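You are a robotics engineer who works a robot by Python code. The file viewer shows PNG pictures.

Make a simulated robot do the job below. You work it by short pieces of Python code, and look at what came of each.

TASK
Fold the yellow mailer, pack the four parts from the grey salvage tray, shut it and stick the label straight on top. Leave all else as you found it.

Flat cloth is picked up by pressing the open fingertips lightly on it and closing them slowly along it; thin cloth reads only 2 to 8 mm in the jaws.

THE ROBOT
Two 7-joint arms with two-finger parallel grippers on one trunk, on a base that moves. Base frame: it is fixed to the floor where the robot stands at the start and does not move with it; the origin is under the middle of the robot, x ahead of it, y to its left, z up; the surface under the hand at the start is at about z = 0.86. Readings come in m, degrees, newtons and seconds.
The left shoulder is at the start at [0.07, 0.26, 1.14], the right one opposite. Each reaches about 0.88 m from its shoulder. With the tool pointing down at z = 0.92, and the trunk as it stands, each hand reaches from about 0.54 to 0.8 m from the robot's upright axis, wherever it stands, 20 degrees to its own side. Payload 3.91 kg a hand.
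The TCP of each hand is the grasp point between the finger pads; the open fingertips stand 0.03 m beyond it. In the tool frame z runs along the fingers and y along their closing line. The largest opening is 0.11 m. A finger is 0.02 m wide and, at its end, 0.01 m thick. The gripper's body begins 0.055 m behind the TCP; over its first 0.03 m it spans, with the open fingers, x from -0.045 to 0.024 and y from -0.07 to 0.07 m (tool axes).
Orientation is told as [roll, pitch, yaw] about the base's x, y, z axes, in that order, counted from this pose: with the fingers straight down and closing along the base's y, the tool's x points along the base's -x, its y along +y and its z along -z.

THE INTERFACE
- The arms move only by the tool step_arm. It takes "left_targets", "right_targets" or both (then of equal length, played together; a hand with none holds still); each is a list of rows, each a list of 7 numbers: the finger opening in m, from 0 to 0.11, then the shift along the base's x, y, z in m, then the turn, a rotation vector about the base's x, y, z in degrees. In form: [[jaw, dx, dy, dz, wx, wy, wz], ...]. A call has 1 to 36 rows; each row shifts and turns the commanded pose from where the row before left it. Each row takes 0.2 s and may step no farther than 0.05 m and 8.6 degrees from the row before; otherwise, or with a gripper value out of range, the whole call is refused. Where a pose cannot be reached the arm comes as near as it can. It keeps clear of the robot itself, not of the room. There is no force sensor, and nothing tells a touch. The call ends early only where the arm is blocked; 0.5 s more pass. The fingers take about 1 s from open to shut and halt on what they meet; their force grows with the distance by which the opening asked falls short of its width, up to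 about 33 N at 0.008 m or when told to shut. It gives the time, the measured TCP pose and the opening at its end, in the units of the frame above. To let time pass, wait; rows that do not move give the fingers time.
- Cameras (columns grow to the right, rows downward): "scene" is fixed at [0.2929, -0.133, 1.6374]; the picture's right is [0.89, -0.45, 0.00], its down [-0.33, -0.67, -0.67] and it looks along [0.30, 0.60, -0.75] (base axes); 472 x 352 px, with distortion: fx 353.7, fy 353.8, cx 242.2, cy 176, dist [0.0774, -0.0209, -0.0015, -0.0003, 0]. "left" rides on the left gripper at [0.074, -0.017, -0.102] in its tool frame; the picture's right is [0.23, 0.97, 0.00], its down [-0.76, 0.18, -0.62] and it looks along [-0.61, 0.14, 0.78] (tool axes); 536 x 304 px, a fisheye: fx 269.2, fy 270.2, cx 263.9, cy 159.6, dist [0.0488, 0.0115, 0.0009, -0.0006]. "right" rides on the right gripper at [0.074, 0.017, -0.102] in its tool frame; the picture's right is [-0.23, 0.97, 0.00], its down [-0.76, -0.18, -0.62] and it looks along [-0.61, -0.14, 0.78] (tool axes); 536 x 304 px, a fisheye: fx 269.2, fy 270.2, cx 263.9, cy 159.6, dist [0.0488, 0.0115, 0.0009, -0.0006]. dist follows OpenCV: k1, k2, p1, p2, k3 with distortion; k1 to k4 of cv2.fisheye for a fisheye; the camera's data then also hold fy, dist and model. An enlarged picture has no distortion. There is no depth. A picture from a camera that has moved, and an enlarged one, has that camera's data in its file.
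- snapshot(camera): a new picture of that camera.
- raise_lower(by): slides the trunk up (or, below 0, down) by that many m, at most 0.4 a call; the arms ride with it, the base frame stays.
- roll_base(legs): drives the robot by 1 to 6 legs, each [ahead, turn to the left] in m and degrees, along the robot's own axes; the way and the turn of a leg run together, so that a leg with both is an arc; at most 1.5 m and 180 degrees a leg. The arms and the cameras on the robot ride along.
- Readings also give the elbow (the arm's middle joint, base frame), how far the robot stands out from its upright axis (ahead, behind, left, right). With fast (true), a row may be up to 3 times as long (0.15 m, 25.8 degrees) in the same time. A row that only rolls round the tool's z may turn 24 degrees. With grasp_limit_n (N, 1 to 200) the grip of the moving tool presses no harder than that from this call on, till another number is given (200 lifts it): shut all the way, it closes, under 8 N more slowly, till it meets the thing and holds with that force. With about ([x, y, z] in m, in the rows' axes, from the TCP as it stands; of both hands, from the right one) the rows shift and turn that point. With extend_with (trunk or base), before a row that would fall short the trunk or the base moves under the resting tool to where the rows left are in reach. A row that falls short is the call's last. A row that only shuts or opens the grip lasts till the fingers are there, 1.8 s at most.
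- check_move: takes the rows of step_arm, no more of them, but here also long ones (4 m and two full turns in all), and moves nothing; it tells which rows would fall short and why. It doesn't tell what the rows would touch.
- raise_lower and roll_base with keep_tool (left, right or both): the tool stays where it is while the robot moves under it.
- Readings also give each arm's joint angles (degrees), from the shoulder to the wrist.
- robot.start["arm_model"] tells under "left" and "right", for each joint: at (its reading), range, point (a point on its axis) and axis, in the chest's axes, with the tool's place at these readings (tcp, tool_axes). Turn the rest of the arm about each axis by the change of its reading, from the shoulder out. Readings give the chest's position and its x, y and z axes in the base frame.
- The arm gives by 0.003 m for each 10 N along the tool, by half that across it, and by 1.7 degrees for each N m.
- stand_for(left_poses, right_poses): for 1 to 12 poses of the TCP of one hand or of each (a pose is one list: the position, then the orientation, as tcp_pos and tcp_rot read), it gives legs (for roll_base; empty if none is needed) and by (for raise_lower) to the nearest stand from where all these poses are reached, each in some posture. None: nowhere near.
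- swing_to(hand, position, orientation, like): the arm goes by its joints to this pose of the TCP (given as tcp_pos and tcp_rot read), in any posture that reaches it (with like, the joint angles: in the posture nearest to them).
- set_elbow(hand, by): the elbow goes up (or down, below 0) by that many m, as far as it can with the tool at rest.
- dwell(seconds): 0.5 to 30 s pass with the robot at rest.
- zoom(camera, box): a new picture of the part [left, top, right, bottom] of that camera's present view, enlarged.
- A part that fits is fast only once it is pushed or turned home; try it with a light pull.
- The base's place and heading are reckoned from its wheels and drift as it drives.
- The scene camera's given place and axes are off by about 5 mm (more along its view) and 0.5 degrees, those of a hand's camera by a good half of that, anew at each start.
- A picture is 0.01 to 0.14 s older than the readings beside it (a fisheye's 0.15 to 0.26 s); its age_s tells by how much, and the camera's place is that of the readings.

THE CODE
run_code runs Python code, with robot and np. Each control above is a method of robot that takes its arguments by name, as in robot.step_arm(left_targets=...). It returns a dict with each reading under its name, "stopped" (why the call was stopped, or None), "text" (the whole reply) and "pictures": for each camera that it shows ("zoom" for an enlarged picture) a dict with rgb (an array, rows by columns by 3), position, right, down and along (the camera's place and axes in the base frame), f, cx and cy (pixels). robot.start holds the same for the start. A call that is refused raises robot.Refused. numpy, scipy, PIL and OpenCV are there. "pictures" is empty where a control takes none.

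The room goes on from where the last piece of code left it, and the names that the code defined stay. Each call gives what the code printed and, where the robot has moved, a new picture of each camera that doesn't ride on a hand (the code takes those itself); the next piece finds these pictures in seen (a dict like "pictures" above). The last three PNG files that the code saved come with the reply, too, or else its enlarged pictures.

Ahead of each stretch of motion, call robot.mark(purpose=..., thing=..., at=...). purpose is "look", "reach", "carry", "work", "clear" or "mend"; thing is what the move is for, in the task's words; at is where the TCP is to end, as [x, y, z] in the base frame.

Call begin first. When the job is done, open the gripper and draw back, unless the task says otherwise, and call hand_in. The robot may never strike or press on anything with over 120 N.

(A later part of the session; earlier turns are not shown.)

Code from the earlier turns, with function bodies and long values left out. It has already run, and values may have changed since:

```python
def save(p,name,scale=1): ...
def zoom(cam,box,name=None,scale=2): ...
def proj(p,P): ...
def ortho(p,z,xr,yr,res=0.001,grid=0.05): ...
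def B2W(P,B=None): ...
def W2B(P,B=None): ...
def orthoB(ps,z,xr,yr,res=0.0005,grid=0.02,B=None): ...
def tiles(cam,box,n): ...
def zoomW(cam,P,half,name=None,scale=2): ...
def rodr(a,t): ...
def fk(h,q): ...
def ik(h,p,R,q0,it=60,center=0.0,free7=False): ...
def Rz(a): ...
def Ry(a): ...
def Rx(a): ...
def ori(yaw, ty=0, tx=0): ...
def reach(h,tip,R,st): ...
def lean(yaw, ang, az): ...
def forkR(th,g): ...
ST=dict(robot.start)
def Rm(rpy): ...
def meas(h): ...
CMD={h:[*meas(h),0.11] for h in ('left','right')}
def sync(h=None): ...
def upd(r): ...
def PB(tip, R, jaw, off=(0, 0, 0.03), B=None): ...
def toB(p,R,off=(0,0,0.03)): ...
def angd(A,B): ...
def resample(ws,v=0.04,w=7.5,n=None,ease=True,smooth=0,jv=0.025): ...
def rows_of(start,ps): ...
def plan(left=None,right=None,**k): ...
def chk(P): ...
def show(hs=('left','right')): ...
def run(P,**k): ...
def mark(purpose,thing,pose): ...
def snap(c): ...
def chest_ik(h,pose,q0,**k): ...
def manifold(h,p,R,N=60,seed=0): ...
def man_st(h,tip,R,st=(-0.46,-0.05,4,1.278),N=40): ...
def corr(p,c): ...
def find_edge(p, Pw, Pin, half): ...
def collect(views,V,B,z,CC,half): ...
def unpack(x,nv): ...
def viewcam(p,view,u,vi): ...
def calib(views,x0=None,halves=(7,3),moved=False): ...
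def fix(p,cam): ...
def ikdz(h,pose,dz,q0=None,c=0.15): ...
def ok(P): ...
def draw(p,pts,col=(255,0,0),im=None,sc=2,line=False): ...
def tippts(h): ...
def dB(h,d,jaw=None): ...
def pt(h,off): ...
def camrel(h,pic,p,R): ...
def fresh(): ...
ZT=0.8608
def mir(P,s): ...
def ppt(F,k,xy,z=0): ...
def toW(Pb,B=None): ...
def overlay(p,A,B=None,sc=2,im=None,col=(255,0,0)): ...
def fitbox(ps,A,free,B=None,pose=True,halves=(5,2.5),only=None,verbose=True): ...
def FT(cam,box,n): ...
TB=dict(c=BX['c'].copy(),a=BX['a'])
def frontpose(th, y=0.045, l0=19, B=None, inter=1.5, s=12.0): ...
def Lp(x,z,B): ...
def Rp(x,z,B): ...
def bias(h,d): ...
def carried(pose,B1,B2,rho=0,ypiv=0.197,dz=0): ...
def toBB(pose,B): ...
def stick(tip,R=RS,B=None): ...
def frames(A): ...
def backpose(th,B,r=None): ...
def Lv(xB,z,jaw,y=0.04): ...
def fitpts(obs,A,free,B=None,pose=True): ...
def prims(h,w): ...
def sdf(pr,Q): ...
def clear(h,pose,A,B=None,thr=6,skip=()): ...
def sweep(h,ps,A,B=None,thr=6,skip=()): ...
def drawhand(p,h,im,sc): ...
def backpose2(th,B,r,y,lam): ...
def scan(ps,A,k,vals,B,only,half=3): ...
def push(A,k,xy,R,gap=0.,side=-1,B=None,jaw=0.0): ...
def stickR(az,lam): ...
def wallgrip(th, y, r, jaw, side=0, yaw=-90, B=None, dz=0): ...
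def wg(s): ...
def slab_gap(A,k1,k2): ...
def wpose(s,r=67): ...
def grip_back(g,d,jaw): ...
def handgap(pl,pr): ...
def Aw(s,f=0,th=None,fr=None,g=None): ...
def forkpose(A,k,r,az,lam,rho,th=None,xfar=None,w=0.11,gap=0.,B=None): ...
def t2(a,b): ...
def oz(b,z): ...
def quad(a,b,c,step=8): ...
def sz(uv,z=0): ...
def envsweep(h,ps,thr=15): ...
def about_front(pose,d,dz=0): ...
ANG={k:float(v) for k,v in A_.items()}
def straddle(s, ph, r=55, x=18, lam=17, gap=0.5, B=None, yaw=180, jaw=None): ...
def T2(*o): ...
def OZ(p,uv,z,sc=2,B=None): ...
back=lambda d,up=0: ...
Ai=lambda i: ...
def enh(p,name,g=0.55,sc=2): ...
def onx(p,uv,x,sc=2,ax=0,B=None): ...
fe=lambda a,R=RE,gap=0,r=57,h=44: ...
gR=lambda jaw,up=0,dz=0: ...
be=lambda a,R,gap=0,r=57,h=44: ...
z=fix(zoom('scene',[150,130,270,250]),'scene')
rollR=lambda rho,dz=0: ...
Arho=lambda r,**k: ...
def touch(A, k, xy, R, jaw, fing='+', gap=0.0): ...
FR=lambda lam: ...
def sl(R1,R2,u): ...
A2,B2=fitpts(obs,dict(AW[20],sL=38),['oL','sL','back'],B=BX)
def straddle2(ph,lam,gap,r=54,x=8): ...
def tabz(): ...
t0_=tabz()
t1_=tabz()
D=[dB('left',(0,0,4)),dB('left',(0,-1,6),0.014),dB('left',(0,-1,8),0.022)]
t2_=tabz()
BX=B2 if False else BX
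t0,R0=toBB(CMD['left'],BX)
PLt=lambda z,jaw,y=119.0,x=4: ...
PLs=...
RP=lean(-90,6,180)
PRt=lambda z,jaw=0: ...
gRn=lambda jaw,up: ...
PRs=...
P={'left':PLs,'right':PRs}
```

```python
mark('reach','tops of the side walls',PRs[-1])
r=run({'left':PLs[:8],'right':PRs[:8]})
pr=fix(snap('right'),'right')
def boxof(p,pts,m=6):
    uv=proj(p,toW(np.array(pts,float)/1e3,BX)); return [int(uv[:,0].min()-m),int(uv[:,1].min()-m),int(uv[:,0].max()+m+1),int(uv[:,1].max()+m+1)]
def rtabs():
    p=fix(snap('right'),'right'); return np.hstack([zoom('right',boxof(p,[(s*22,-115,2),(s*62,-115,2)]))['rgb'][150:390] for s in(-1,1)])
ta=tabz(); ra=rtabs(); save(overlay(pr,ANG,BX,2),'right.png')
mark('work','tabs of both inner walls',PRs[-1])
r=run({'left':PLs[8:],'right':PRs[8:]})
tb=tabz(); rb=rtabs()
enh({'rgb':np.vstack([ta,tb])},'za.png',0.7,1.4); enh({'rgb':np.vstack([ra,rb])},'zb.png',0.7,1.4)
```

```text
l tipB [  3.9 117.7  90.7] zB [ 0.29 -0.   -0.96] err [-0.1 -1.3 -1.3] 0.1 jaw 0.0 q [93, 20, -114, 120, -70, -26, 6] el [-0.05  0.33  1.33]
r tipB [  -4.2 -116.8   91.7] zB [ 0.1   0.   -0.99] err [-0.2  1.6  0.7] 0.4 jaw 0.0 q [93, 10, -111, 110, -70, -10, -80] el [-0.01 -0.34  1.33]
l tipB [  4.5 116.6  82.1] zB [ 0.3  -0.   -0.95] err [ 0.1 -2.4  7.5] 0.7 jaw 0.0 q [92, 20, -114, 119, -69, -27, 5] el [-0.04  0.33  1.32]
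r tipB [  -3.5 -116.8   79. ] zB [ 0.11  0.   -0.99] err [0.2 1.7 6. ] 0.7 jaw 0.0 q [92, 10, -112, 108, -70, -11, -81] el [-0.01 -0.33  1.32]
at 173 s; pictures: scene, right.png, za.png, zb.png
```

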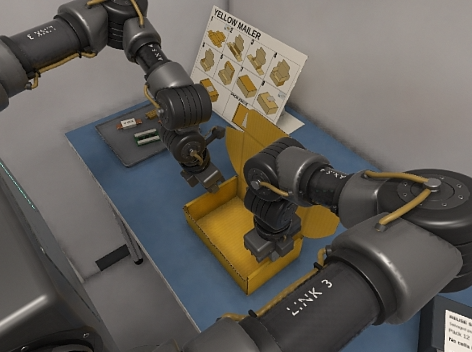

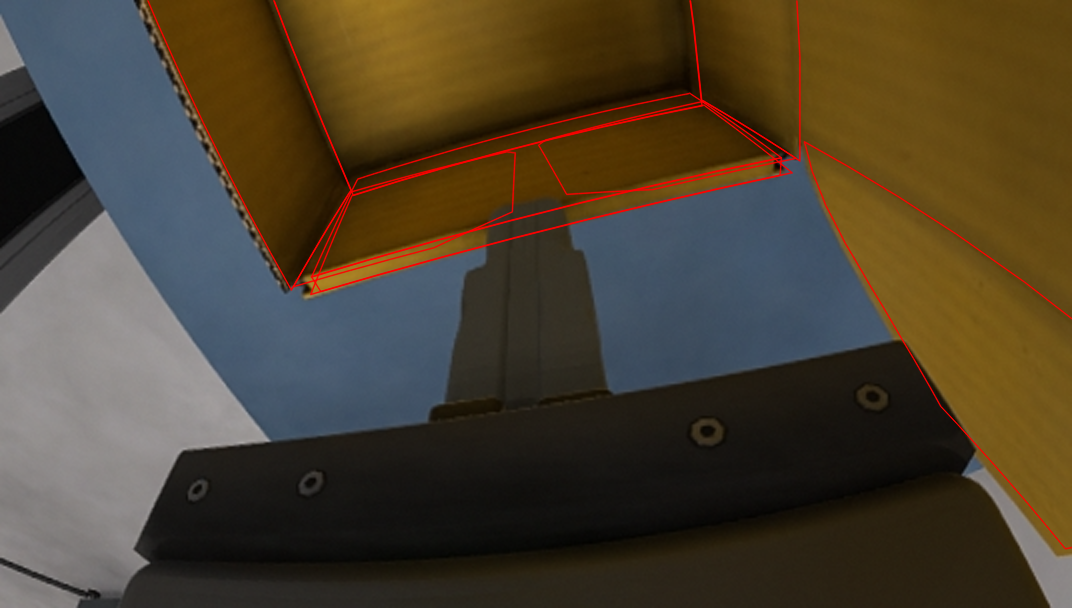

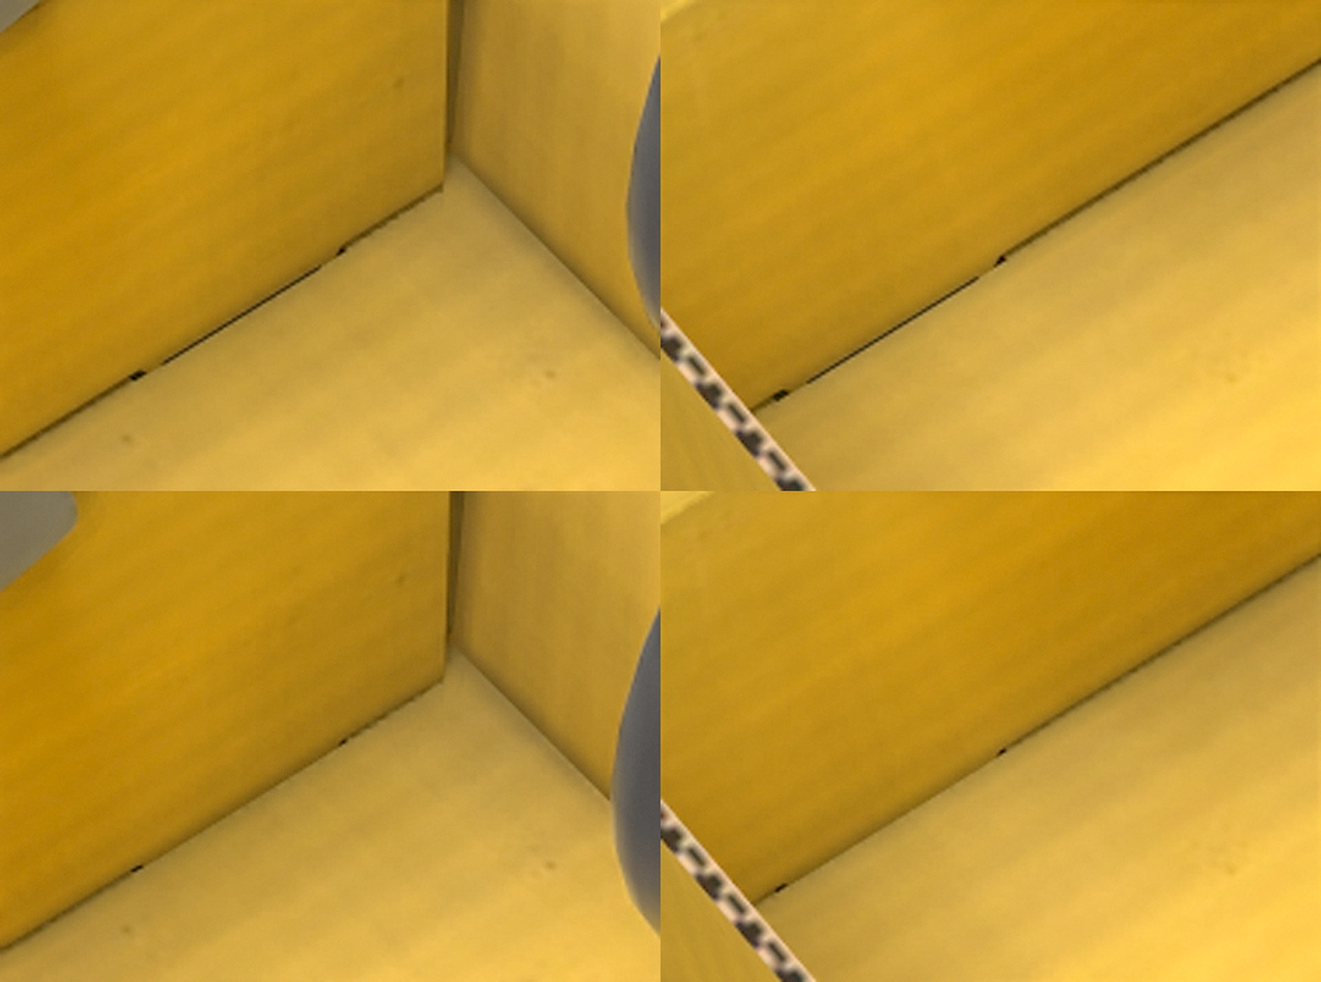

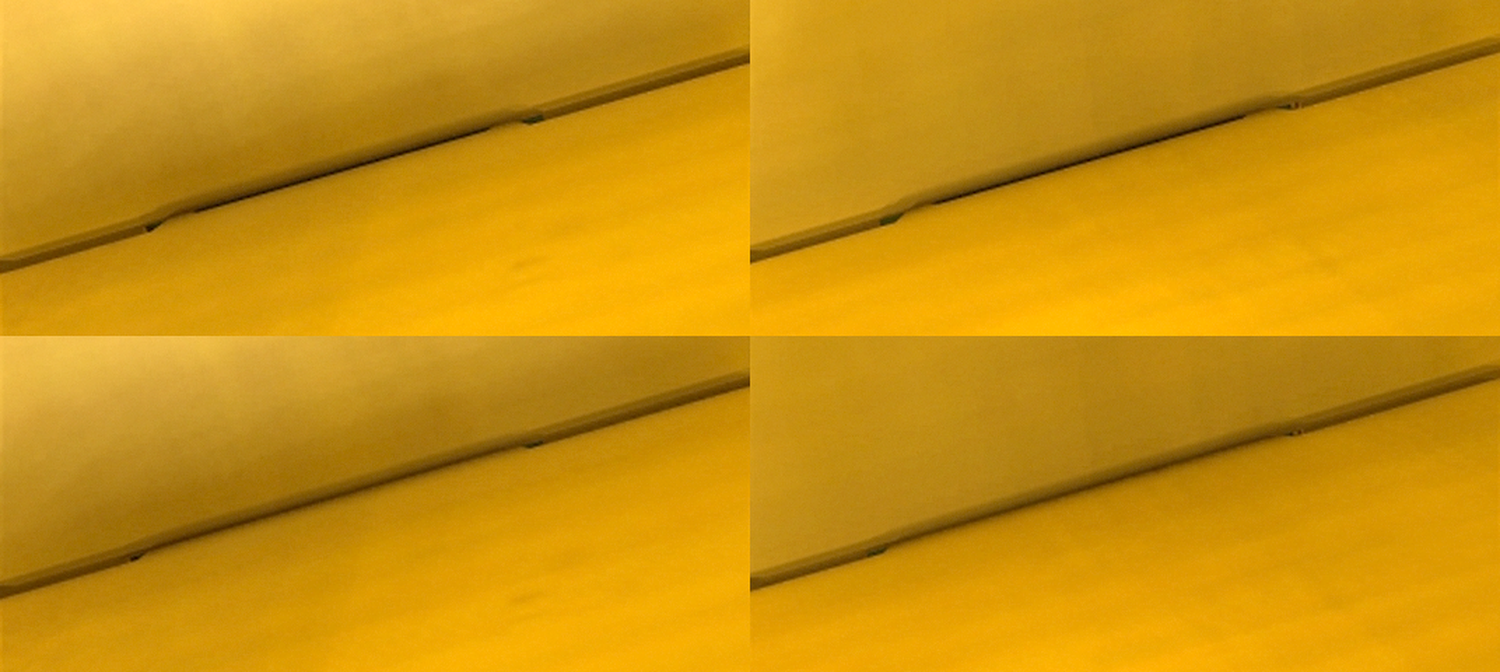

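```python
mark('clear','side walls of the yellow mailer',PRt(92))
r=run({'left':[PLt(79,0),PLt(86,0),PLt(96,0)],'right':[PRt(77),PRt(83),PRt(92)]})
tc=tabz(); rc=rtabs()
enh({'rgb':np.vstack([tb,tc])},'za.png',0.7,1.4); enh({'rgb':np.vstack([rb,rc])},'zb.png',0.7,1.4)
zt=fix(zoom('scene',[105,95,195,162]),'scene'); save(zt,'zt.png',3)
```

```text
l tipB [  4.9 118.   96.3] zB [ 0.29 -0.   -0.96] err [ 0.8 -1.   0.3] 0.1 jaw 0.0 q [94, 21, -114, 121, -71, -25, 6] el [-0.05  0.33  1.33]
r tipB [  -3.3 -117.9   90.5] zB [ 0.1  -0.   -0.99] err [ 0.7  0.6 -1.5] 0.4 jaw 0.0 q [93, 11, -111, 110, -71, -10, -80] el [-0.01 -0.33  1.33]
at 174 s; pictures: scene, za.png, zb.png, zt.png
```

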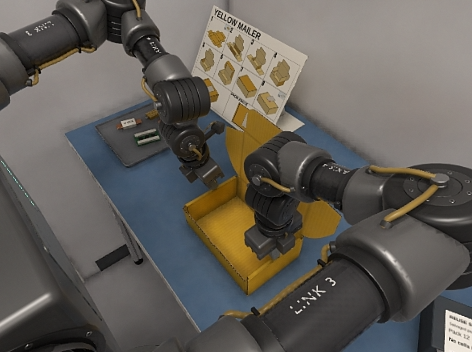

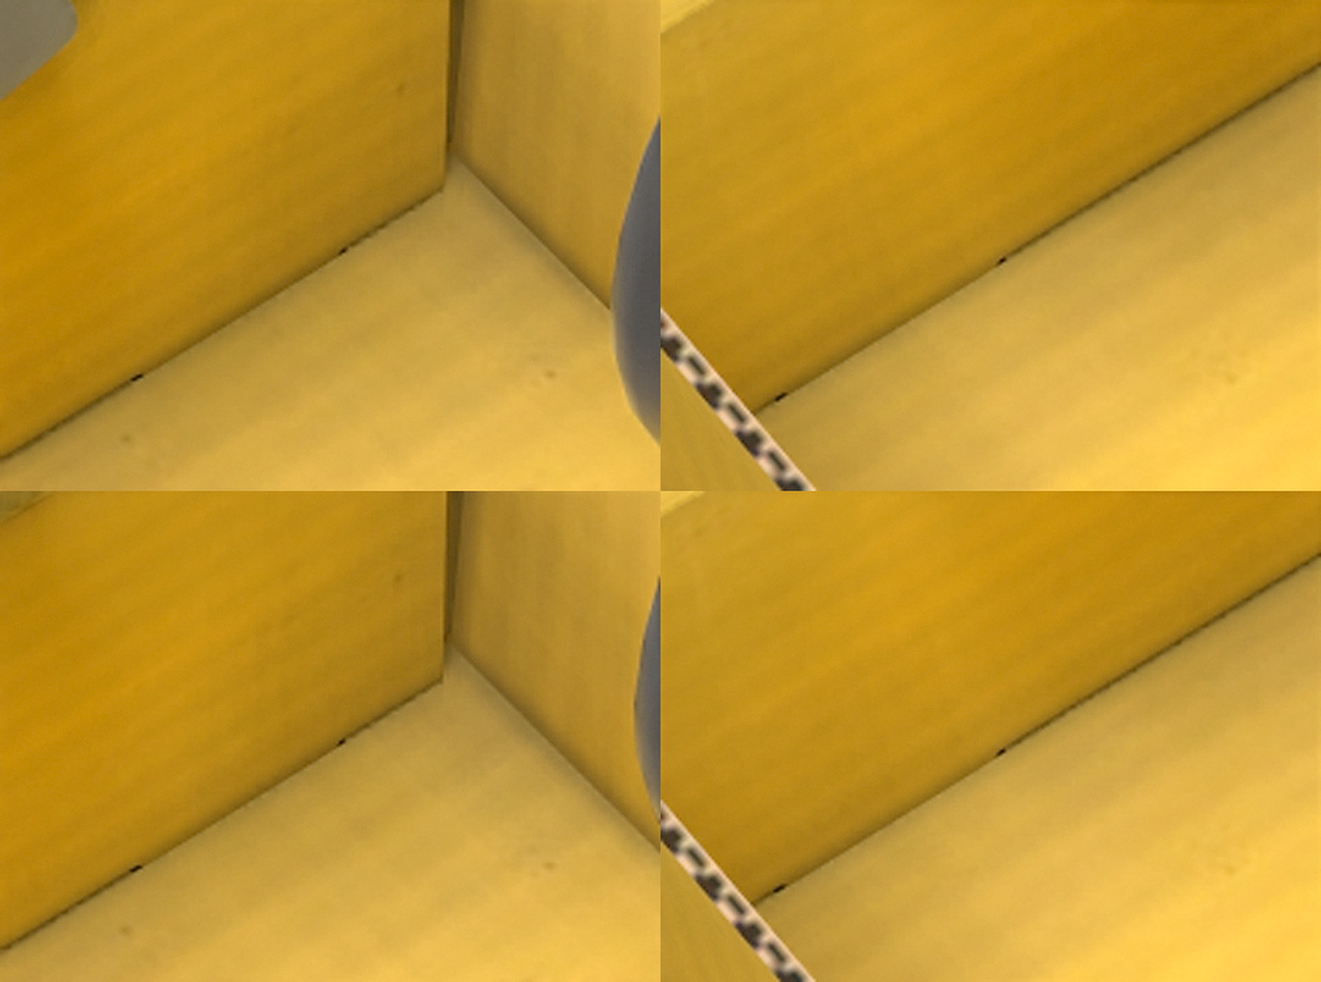

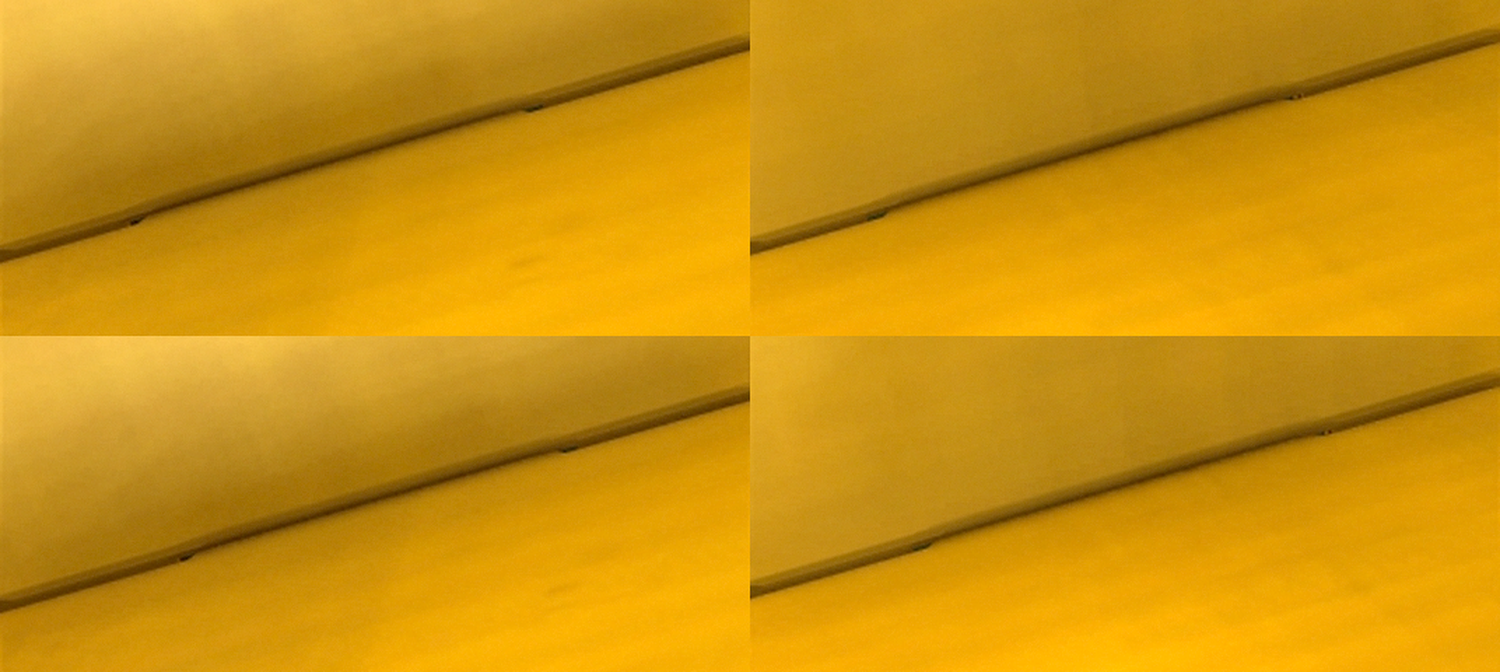

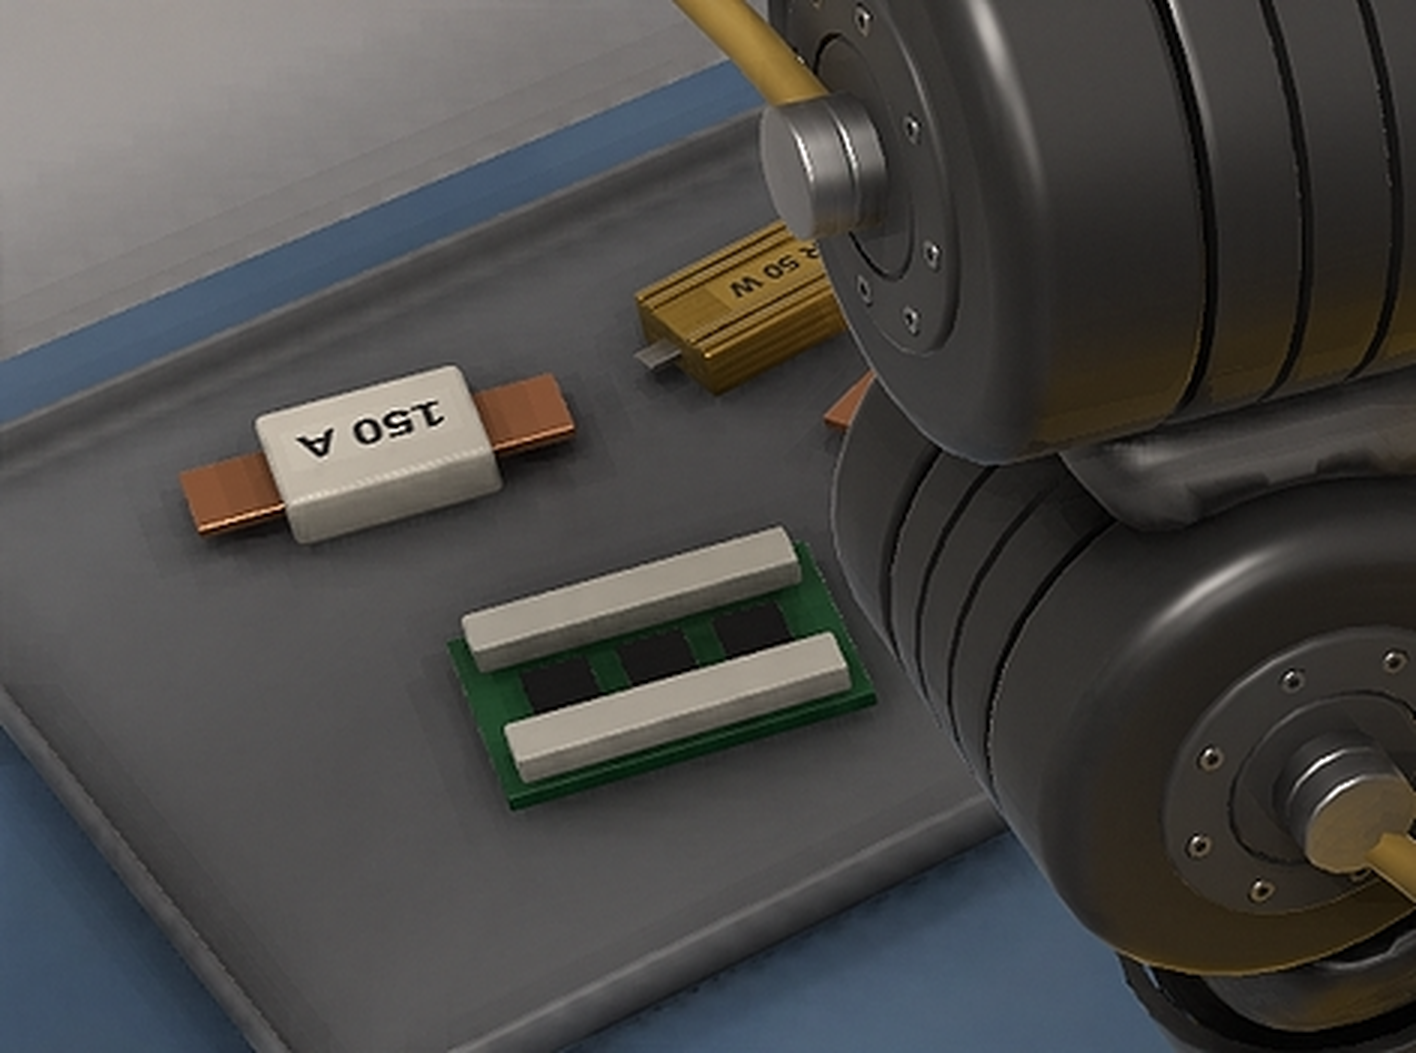

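```python
ZS=3
def Q(p,uvs,z,sc): return np.array([OZ(p,uv,z,sc) for uv in uvs])
print('pcb',Q(zt,[(447,645),(510,799),(877,697),(806,545)],5.5,3))
print('white top',Q(zt,[(256,415),(288,503),(494,450),(458,364)],18,3),'bottom',Q(zt,[(300,545),(501,489)],3,3))
print('white tabs',Q(zt,[(180,468),(200,529),(576,427),(552,375)],11,3))
print('res',Q(zt,[(718,395)],3,3),Q(zt,[(635,293),(700,352)],18,3))
TS=FT('scene',[150,95,350,300],(2,3))
A2,B2=fitbox(TS,ANG,['back','lid','fR','fL','tuck'],B=BX,only=['fR','fL','tuck','oR','oL','iL'])
zo=fix(zoom('scene',[170,95,350,300]),'scene'); save(overlay(zo,A2,B2,3),'o.png')
save(z,'zold.png',3)
```

```text
pcb [[-38.  517.3   5.5]
 [-49.2 467.5   5.5]
 [ 24.  448.8   5.5]
 [ 35.8 499.4   5.5]]
white top [[-40.7 593.7  18. ]
 [-48.  563.3  18. ]
 [ -6.3 552.4  18. ]
 [  0.8 582.8  18. ]] bottom [[-47.1 567.8   3. ]
 [ -5.3 558.1   3. ]]
white tabs [[-58.6 596.4  11. ]
 [-63.9 575.6  11. ]
 [ 13.6 557.   11. ]
 [ 17.7 575.8  11. ]]
res [[ 46.2 557.5   3. ]] [[ 42.1 581.2  18. ]
 [ 43.4 554.6  18. ]]
pose vs BX [-1.5  1.6] 0.52 {'back': np.float64(86.7), 'lid': np.float64(-3.1), 'fR': np.float64(-12.2), 'fL': np.float64(-2.2), 'tuck': np.float64(0.1)}
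   n/res {'fL': (5, 0.1), 'fR': (15, 0.2), 'iL': (7, 0.1), 'oL': (4, 0.5), 'oR': (10, 0.1), 'tuck': (2, 0.1)}
at 174 s; pictures: o.png, zold.png
```

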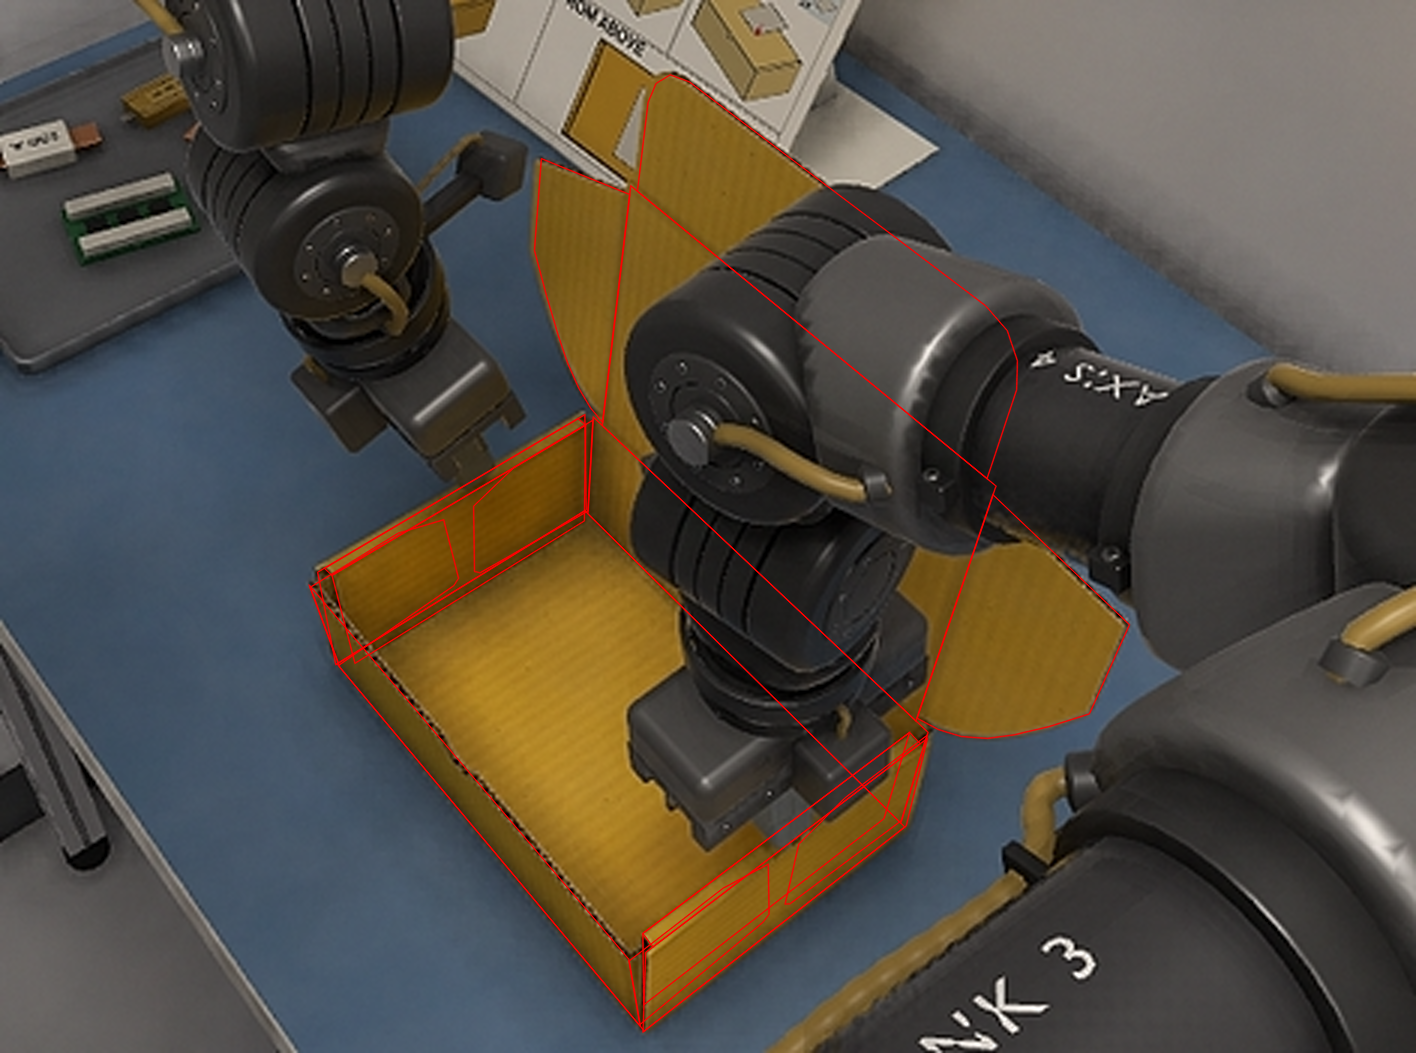

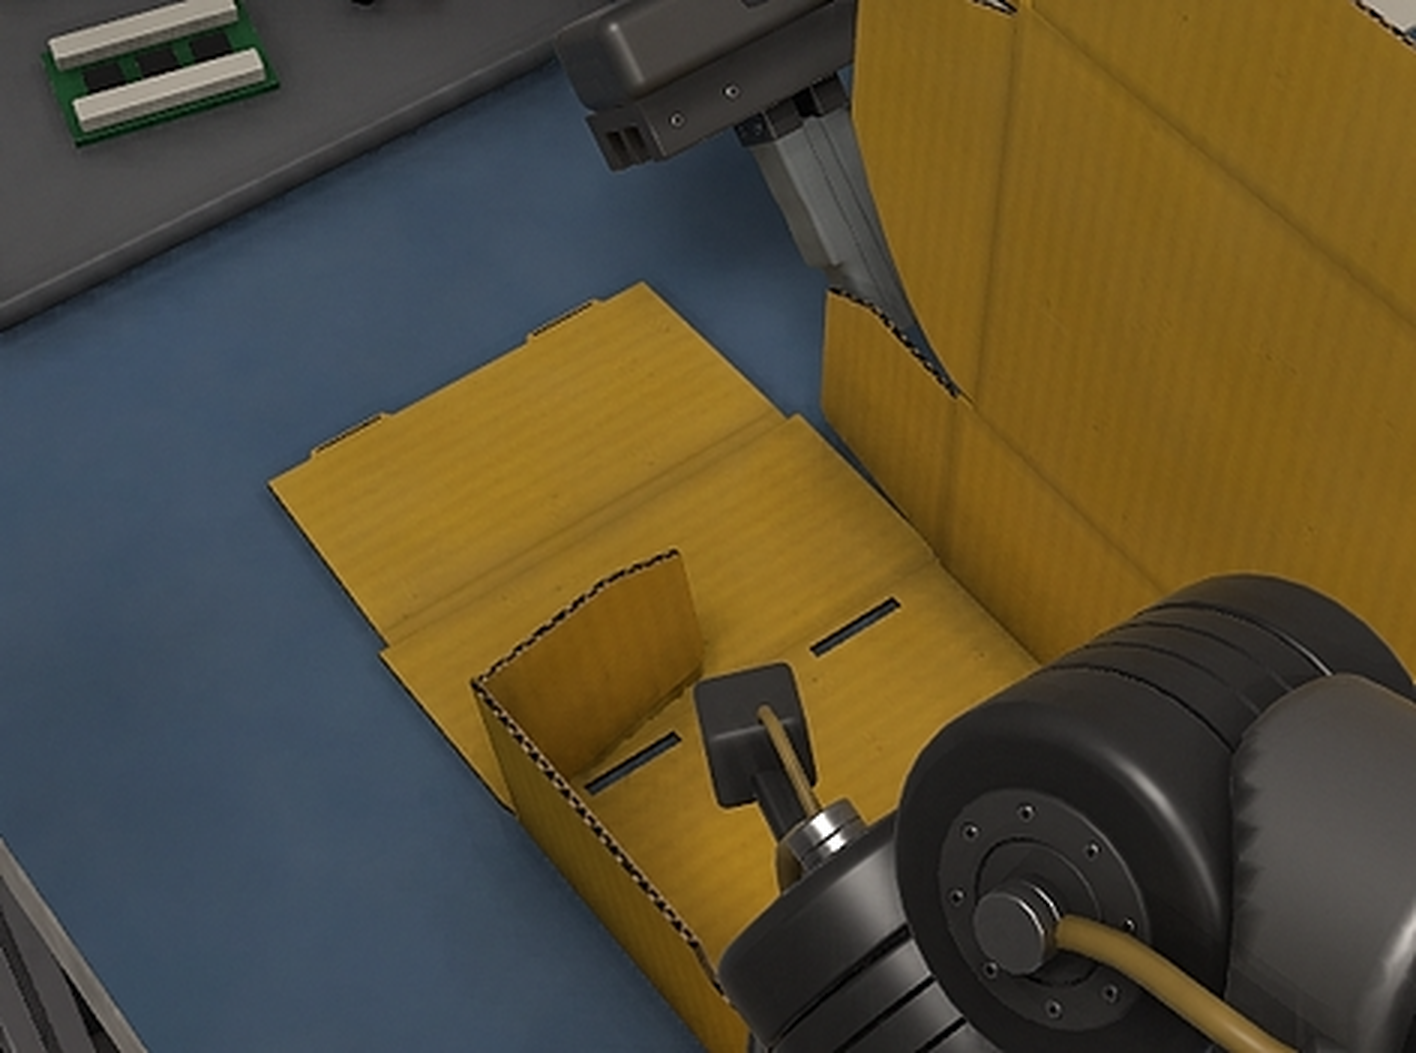

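```python
BX=B2; BOX=B2; ANG.update({k:float(A2[k]) for k in('back','lid','fR','fL','tuck')})
def flapgrip(A,s,jaw,back=0.,a=88,d=42,beta=45,dr=0.,B=None):
    k='fL' if s>0 else 'fR'; F=frames(A); b=np.radians(beta)
    u=np.array([np.sin(b),s*np.cos(b),0]); x=np.array([np.cos(b),-s*np.sin(b),0]); z=-u
    R=F[k][0]@np.array([x,np.cross(z,x),z]).T
    return PB(ppt(F,k,(156.3+a-dr+back*u[0],s*(113.3+d)+back*u[1]))[0],R,jaw,B=B)
down=lambda x,y,z,yaw,jaw:PB(np.array([x,y,z])/1e3,lean(yaw,0,0),jaw)
wait=flapgrip(ANG,-1,0.03,back=75); print((toBB(wait,BX)[0]*1e3).round())
PRw=resample([list(CMD['right']),PB([0.0,-0.165,0.135],lean(-90,15,-110),0.01),PB([0.040,-0.232,0.195],stickR(-90,35),0.03),wait],v=0.036,smooth=1)
hovP=down(-8,478,85,166,0.068)
PLh=resample([list(CMD['left']),PB([-0.002,0.25,0.112],lean(175,10,180),0.03),down(-8,430,105,167,0.068),hovP],v=0.045,smooth=1)
P=plan(left=PLh,right=PRw,n=max(len(PLh),len(PRw)),ease=False) if False else None
n=max(len(PLh),len(PRw)); print(len(PLh),len(PRw))
PLh+= [PLh[-1]]*(n-len(PLh)); PRw+=[PRw[-1]]*(n-len(PRw))
sweep('right',PRw,ANG,thr=12); sweep('left',PLh,ANG,thr=10); envsweep('right',PRw); envsweep('left',PLh); print(ok({'left':PLh,'right':PRw}))
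q=np.array(ST['left_joint angles'],float)
for p in PLh[::3]+[hovP,down(-7,483,6,166,0.06),down(-23,574,6,166,0.04),down(75,565,6,185,0.04),down(80,490,6,125,0.04)]:
    q,e,pts=chest_ik('left',p,q,it=40); print(q.round(),W2B(pts[3],TB).round(2),W2B(pts[4],TB).round(2))
```

```text
[ 120. -206.  215.]
10 9
True
[  94.   25. -114.  122.  -70.  -24.    2.] [-0.05  0.35  1.33] [-0.04  0.13  1.25]
[  98.   44. -115.  121.  -67.  -14.  -23.] [-0.12  0.45  1.35] [-0.03  0.25  1.27]
[ 100.   58. -118.  109.  -68.   -3.  -53.] [-0.18  0.51  1.35] [-0.02  0.37  1.26]
[  99.   63. -122.   93.  -66.    3.  -76.] [-0.21  0.53  1.34] [-0.01  0.46  1.24]
[  99.   63. -122.   93.  -66.    3.  -76.] [-0.21  0.53  1.34] [-0.01  0.46  1.24]
[  88.   59. -124.   85.  -55.    2.  -78.] [-0.19  0.52  1.3 ] [-0.01  0.47  1.16]
[  88.   63. -127.   73.  -53.   10.  -92.] [-0.22  0.53  1.3 ] [-0.02  0.55  1.16]
[  82.   45. -125.   42.  -56.   24.  -79.] [-0.13  0.46  1.26] [0.07 0.52 1.16]
[  90.   44. -136.   63.  -47.   19. -119.] [-0.12  0.45  1.3 ] [0.07 0.46 1.16]
at 174 s; pictures: scene
```

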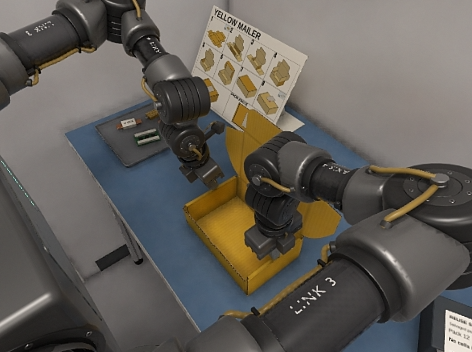

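```python
mark('reach','circuit board in the grey salvage tray',down(-7,483,6,166,0.06))
r=run({'left':PLh,'right':PRw})
TL=FT('left',[90,0,450,200],(2,1))
TS2=FT('scene',[105,95,195,162],(2,2))
im1=orthoB(TL,ZT+0.005,(-0.09,0.15),(0.42,0.63),res=0.00025,grid=0.02,B=BX)
im2=orthoB(TS2,ZT+0.005,(-0.09,0.15),(0.42,0.63),res=0.00025,grid=0.02,B=BX)
save(im1,'a.png'); save(im2,'b.png'); save(snap('left'),'left.png',2)
```

```text
l tipB [-10.2 477.6  84.7] zB [ 0. -0. -1.] err [-2.3 -0.4 -0.3] 0.2 jaw 0.0682 q [101, 63, -123, 94, -66, 3, -75] el [-0.22  0.55  1.34]
r tipB [ 122.  -203.2  216. ] zB [-0.23  0.69 -0.69] err [2.  3.1 0.9] 0.5 jaw 0.0299 q [96, 34, -107, 73, -54, 50, -137] el [-0.06 -0.48  1.34]
at 177 s; pictures: scene, a.png, b.png, left.png
```

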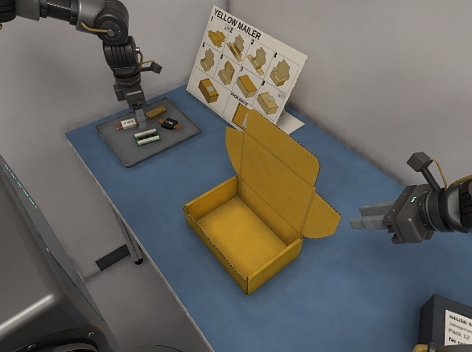

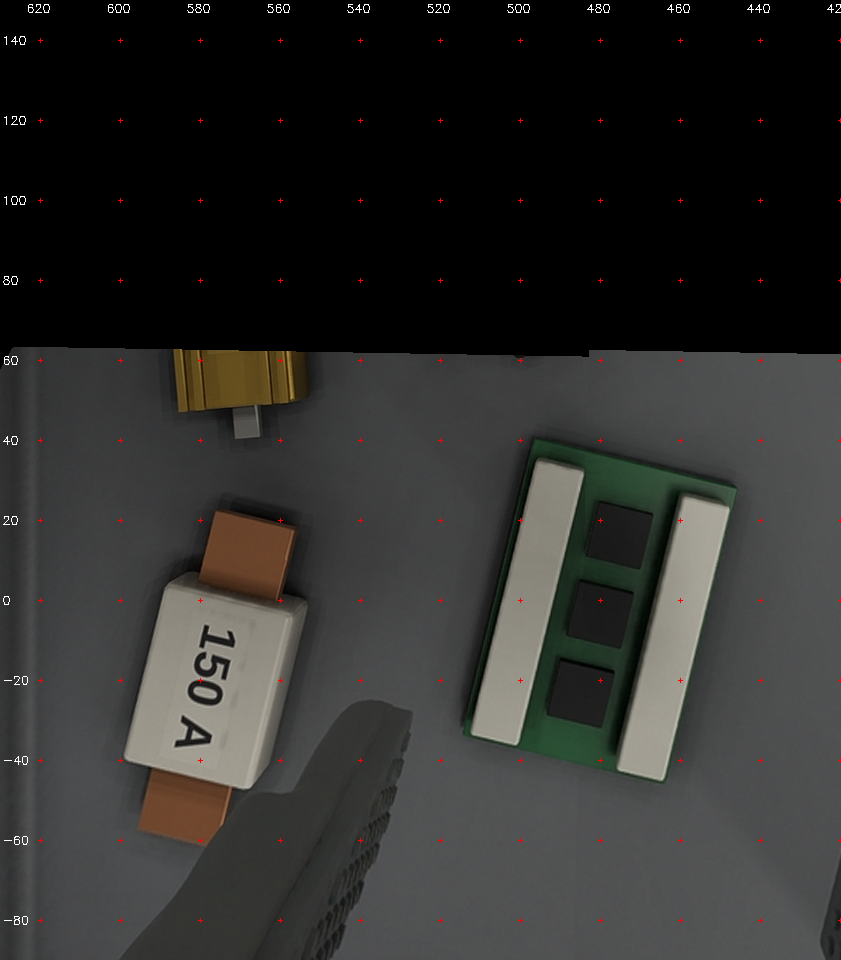

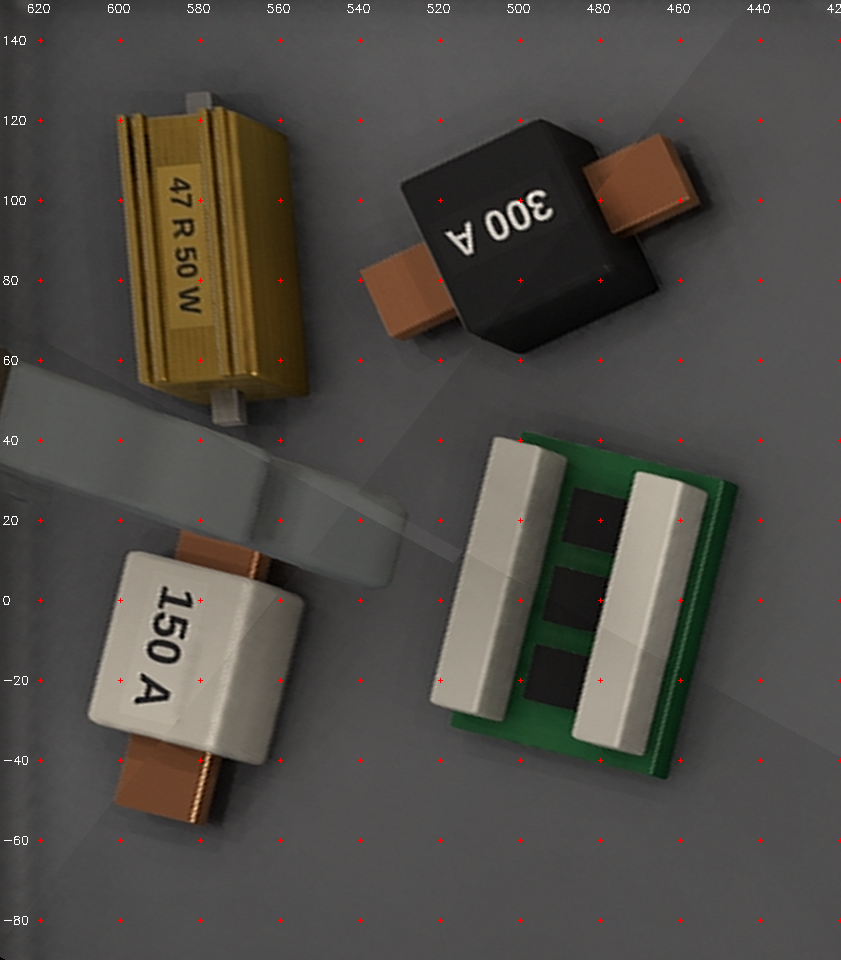

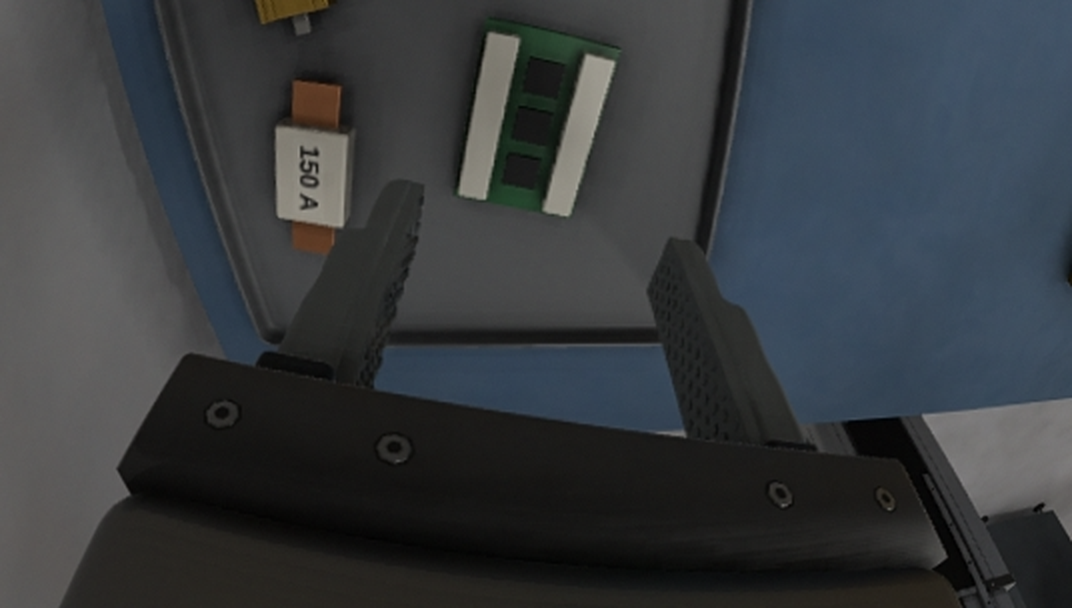

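```python
PARTS={'pcb':dict(c=(-1.5,480.3),yaw=166.3,z=9,w=0.068,to=(8,-46)),'black':dict(c=(87.7,491),yaw=115,z=7.5,w=0.058,to=(8,46)),'res':dict(c=(83.3,569.2),yaw=184.3,z=8,w=0.046,to=(-47,-46)),'white':dict(c=(-16.3,573),yaw=166.5,z=7.5,w=0.050,to=(-45,46))}
def at(p,z,jaw): return down(p['c'][0],p['c'][1],z,p['yaw'],jaw)
p=PARTS['pcb']
G=[at(p,z_,p['w']) for z_ in (68,40,20,11,p['z'])]+[at(p,p['z'],0.0)]
mark('reach','circuit board in the grey salvage tray',G[-1])
r=run({'left':G},grasp_limit_n=20)
save(zoom('scene',[115,105,185,160]),'z.png',2); save(snap('left'),'left.png',2)
def carry(p,jaw=0.0):
    x,y=p['to']; cx,cy=p['c']; yw=p['yaw']; u=lambda f:yw+(90-yw)*f
    ws=[at(p,p['z']+22,jaw),down(cx-0.1*(cx+20),cy-25,68,u(0.12),jaw),down(cx-0.55*(cx+20),cy-0.42*(cy-150),108,u(0.5),jaw),down(min(x,-15),150,112,u(0.92),jaw),down(min(x,x*0.5-3),y+28,100,90,jaw),down(x,y,62,90,jaw),down(x,y,34,90,jaw)]
    zf=p['z']-2.4
    return [at(p,p['z']+7,jaw),ws[0]]+resample(ws,v=0.044,w=8,smooth=1,ease=False)+[down(x,y,zf+12,90,jaw),down(x,y,zf+3,90,jaw),down(x,y,zf,90,jaw)]
C=carry(p); print(len(C),[(toBB(c,BX)[0]*1e3).round().astype(int).tolist() for c in C])
sweep('left',[[c[0],c[1],0.05] for c in C],ANG,thr=10,skip=('base','table')); envsweep('left',C[2:]); print(ok({'left':C}))
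```

```text
l tipB [ -1.9 477.7  10.3] zB [ 0. -0. -1.] err [-0.4 -2.6  1.3] 0.2 jaw 0.0473 q [89, 59, -123, 86, -56, 2, -77] el [-0.19  0.53  1.3 ]
20 [[-2, 480, 16], [-2, 480, 31], [-3, 457, 58], [-5, 429, 76], [-7, 399, 88], [-10, 368, 98], [-11, 333, 106], [-13, 293, 109], [-13, 250, 110], [-14, 207, 111], [-14, 164, 111], [-12, 121, 110], [-8, 78, 107], [-4, 35, 104], [0, -4, 95], [5, -32, 71], [8, -46, 34], [8, -46, 19], [8, -46, 10], [8, -46, 7]]
   16 {'body/lid': 10}
   17 {'body/lid': 8}
   18 {'body/lid': 7}
   19 {'body/lid': 7}
True
at 180 s; pictures: scene, z.png, left.png
```

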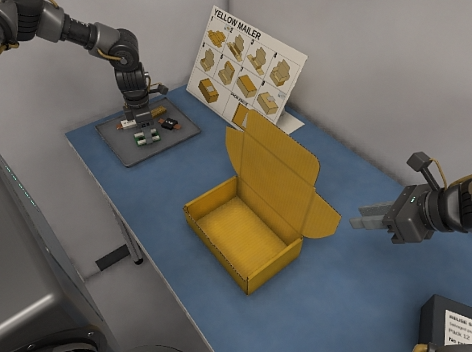

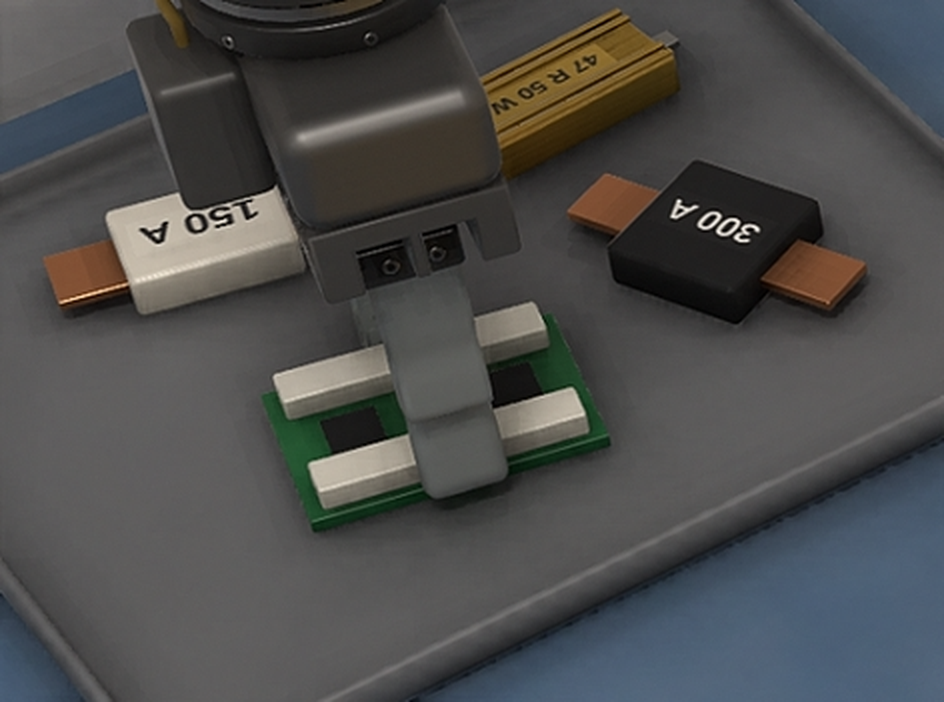

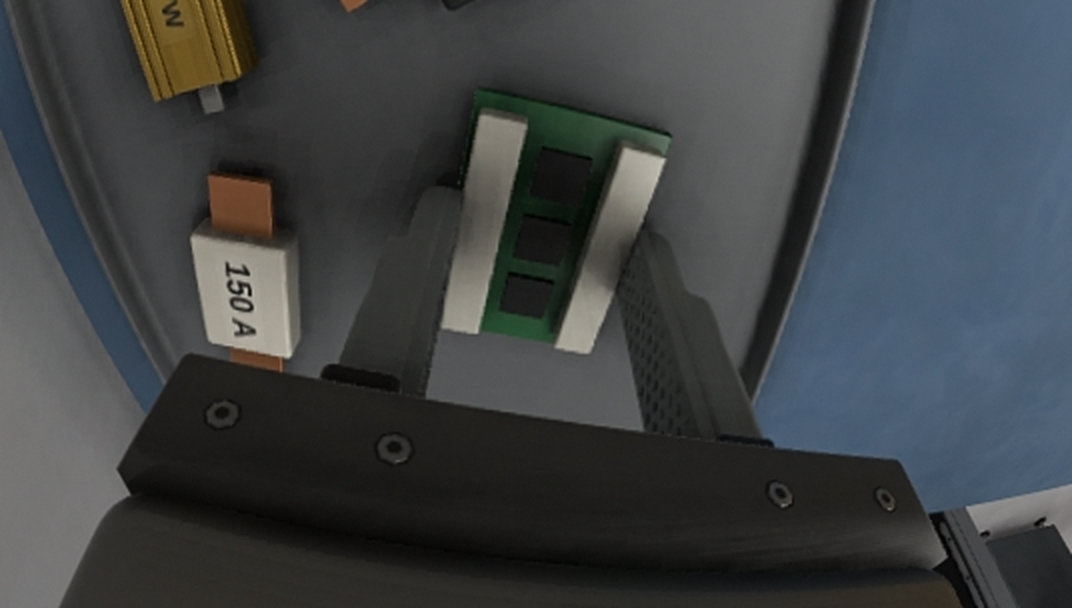

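```python
mark('carry','circuit board',C[-1])
r=run({'left':C})
save(zoom('scene',[180,170,310,300]),'z.png',2); save(snap('left'),'left.png',2)
```

```text
l tipB [  8.  -48.7   7.9] zB [ 0. -0. -1.] err [-0.1 -2.6  1.3] 0.2 jaw 0.0473 q [86, -6, -118, 81, -62, 0, -93] el [-0.03  0.16  1.28]
at 184 s; pictures: scene, z.png, left.png
```

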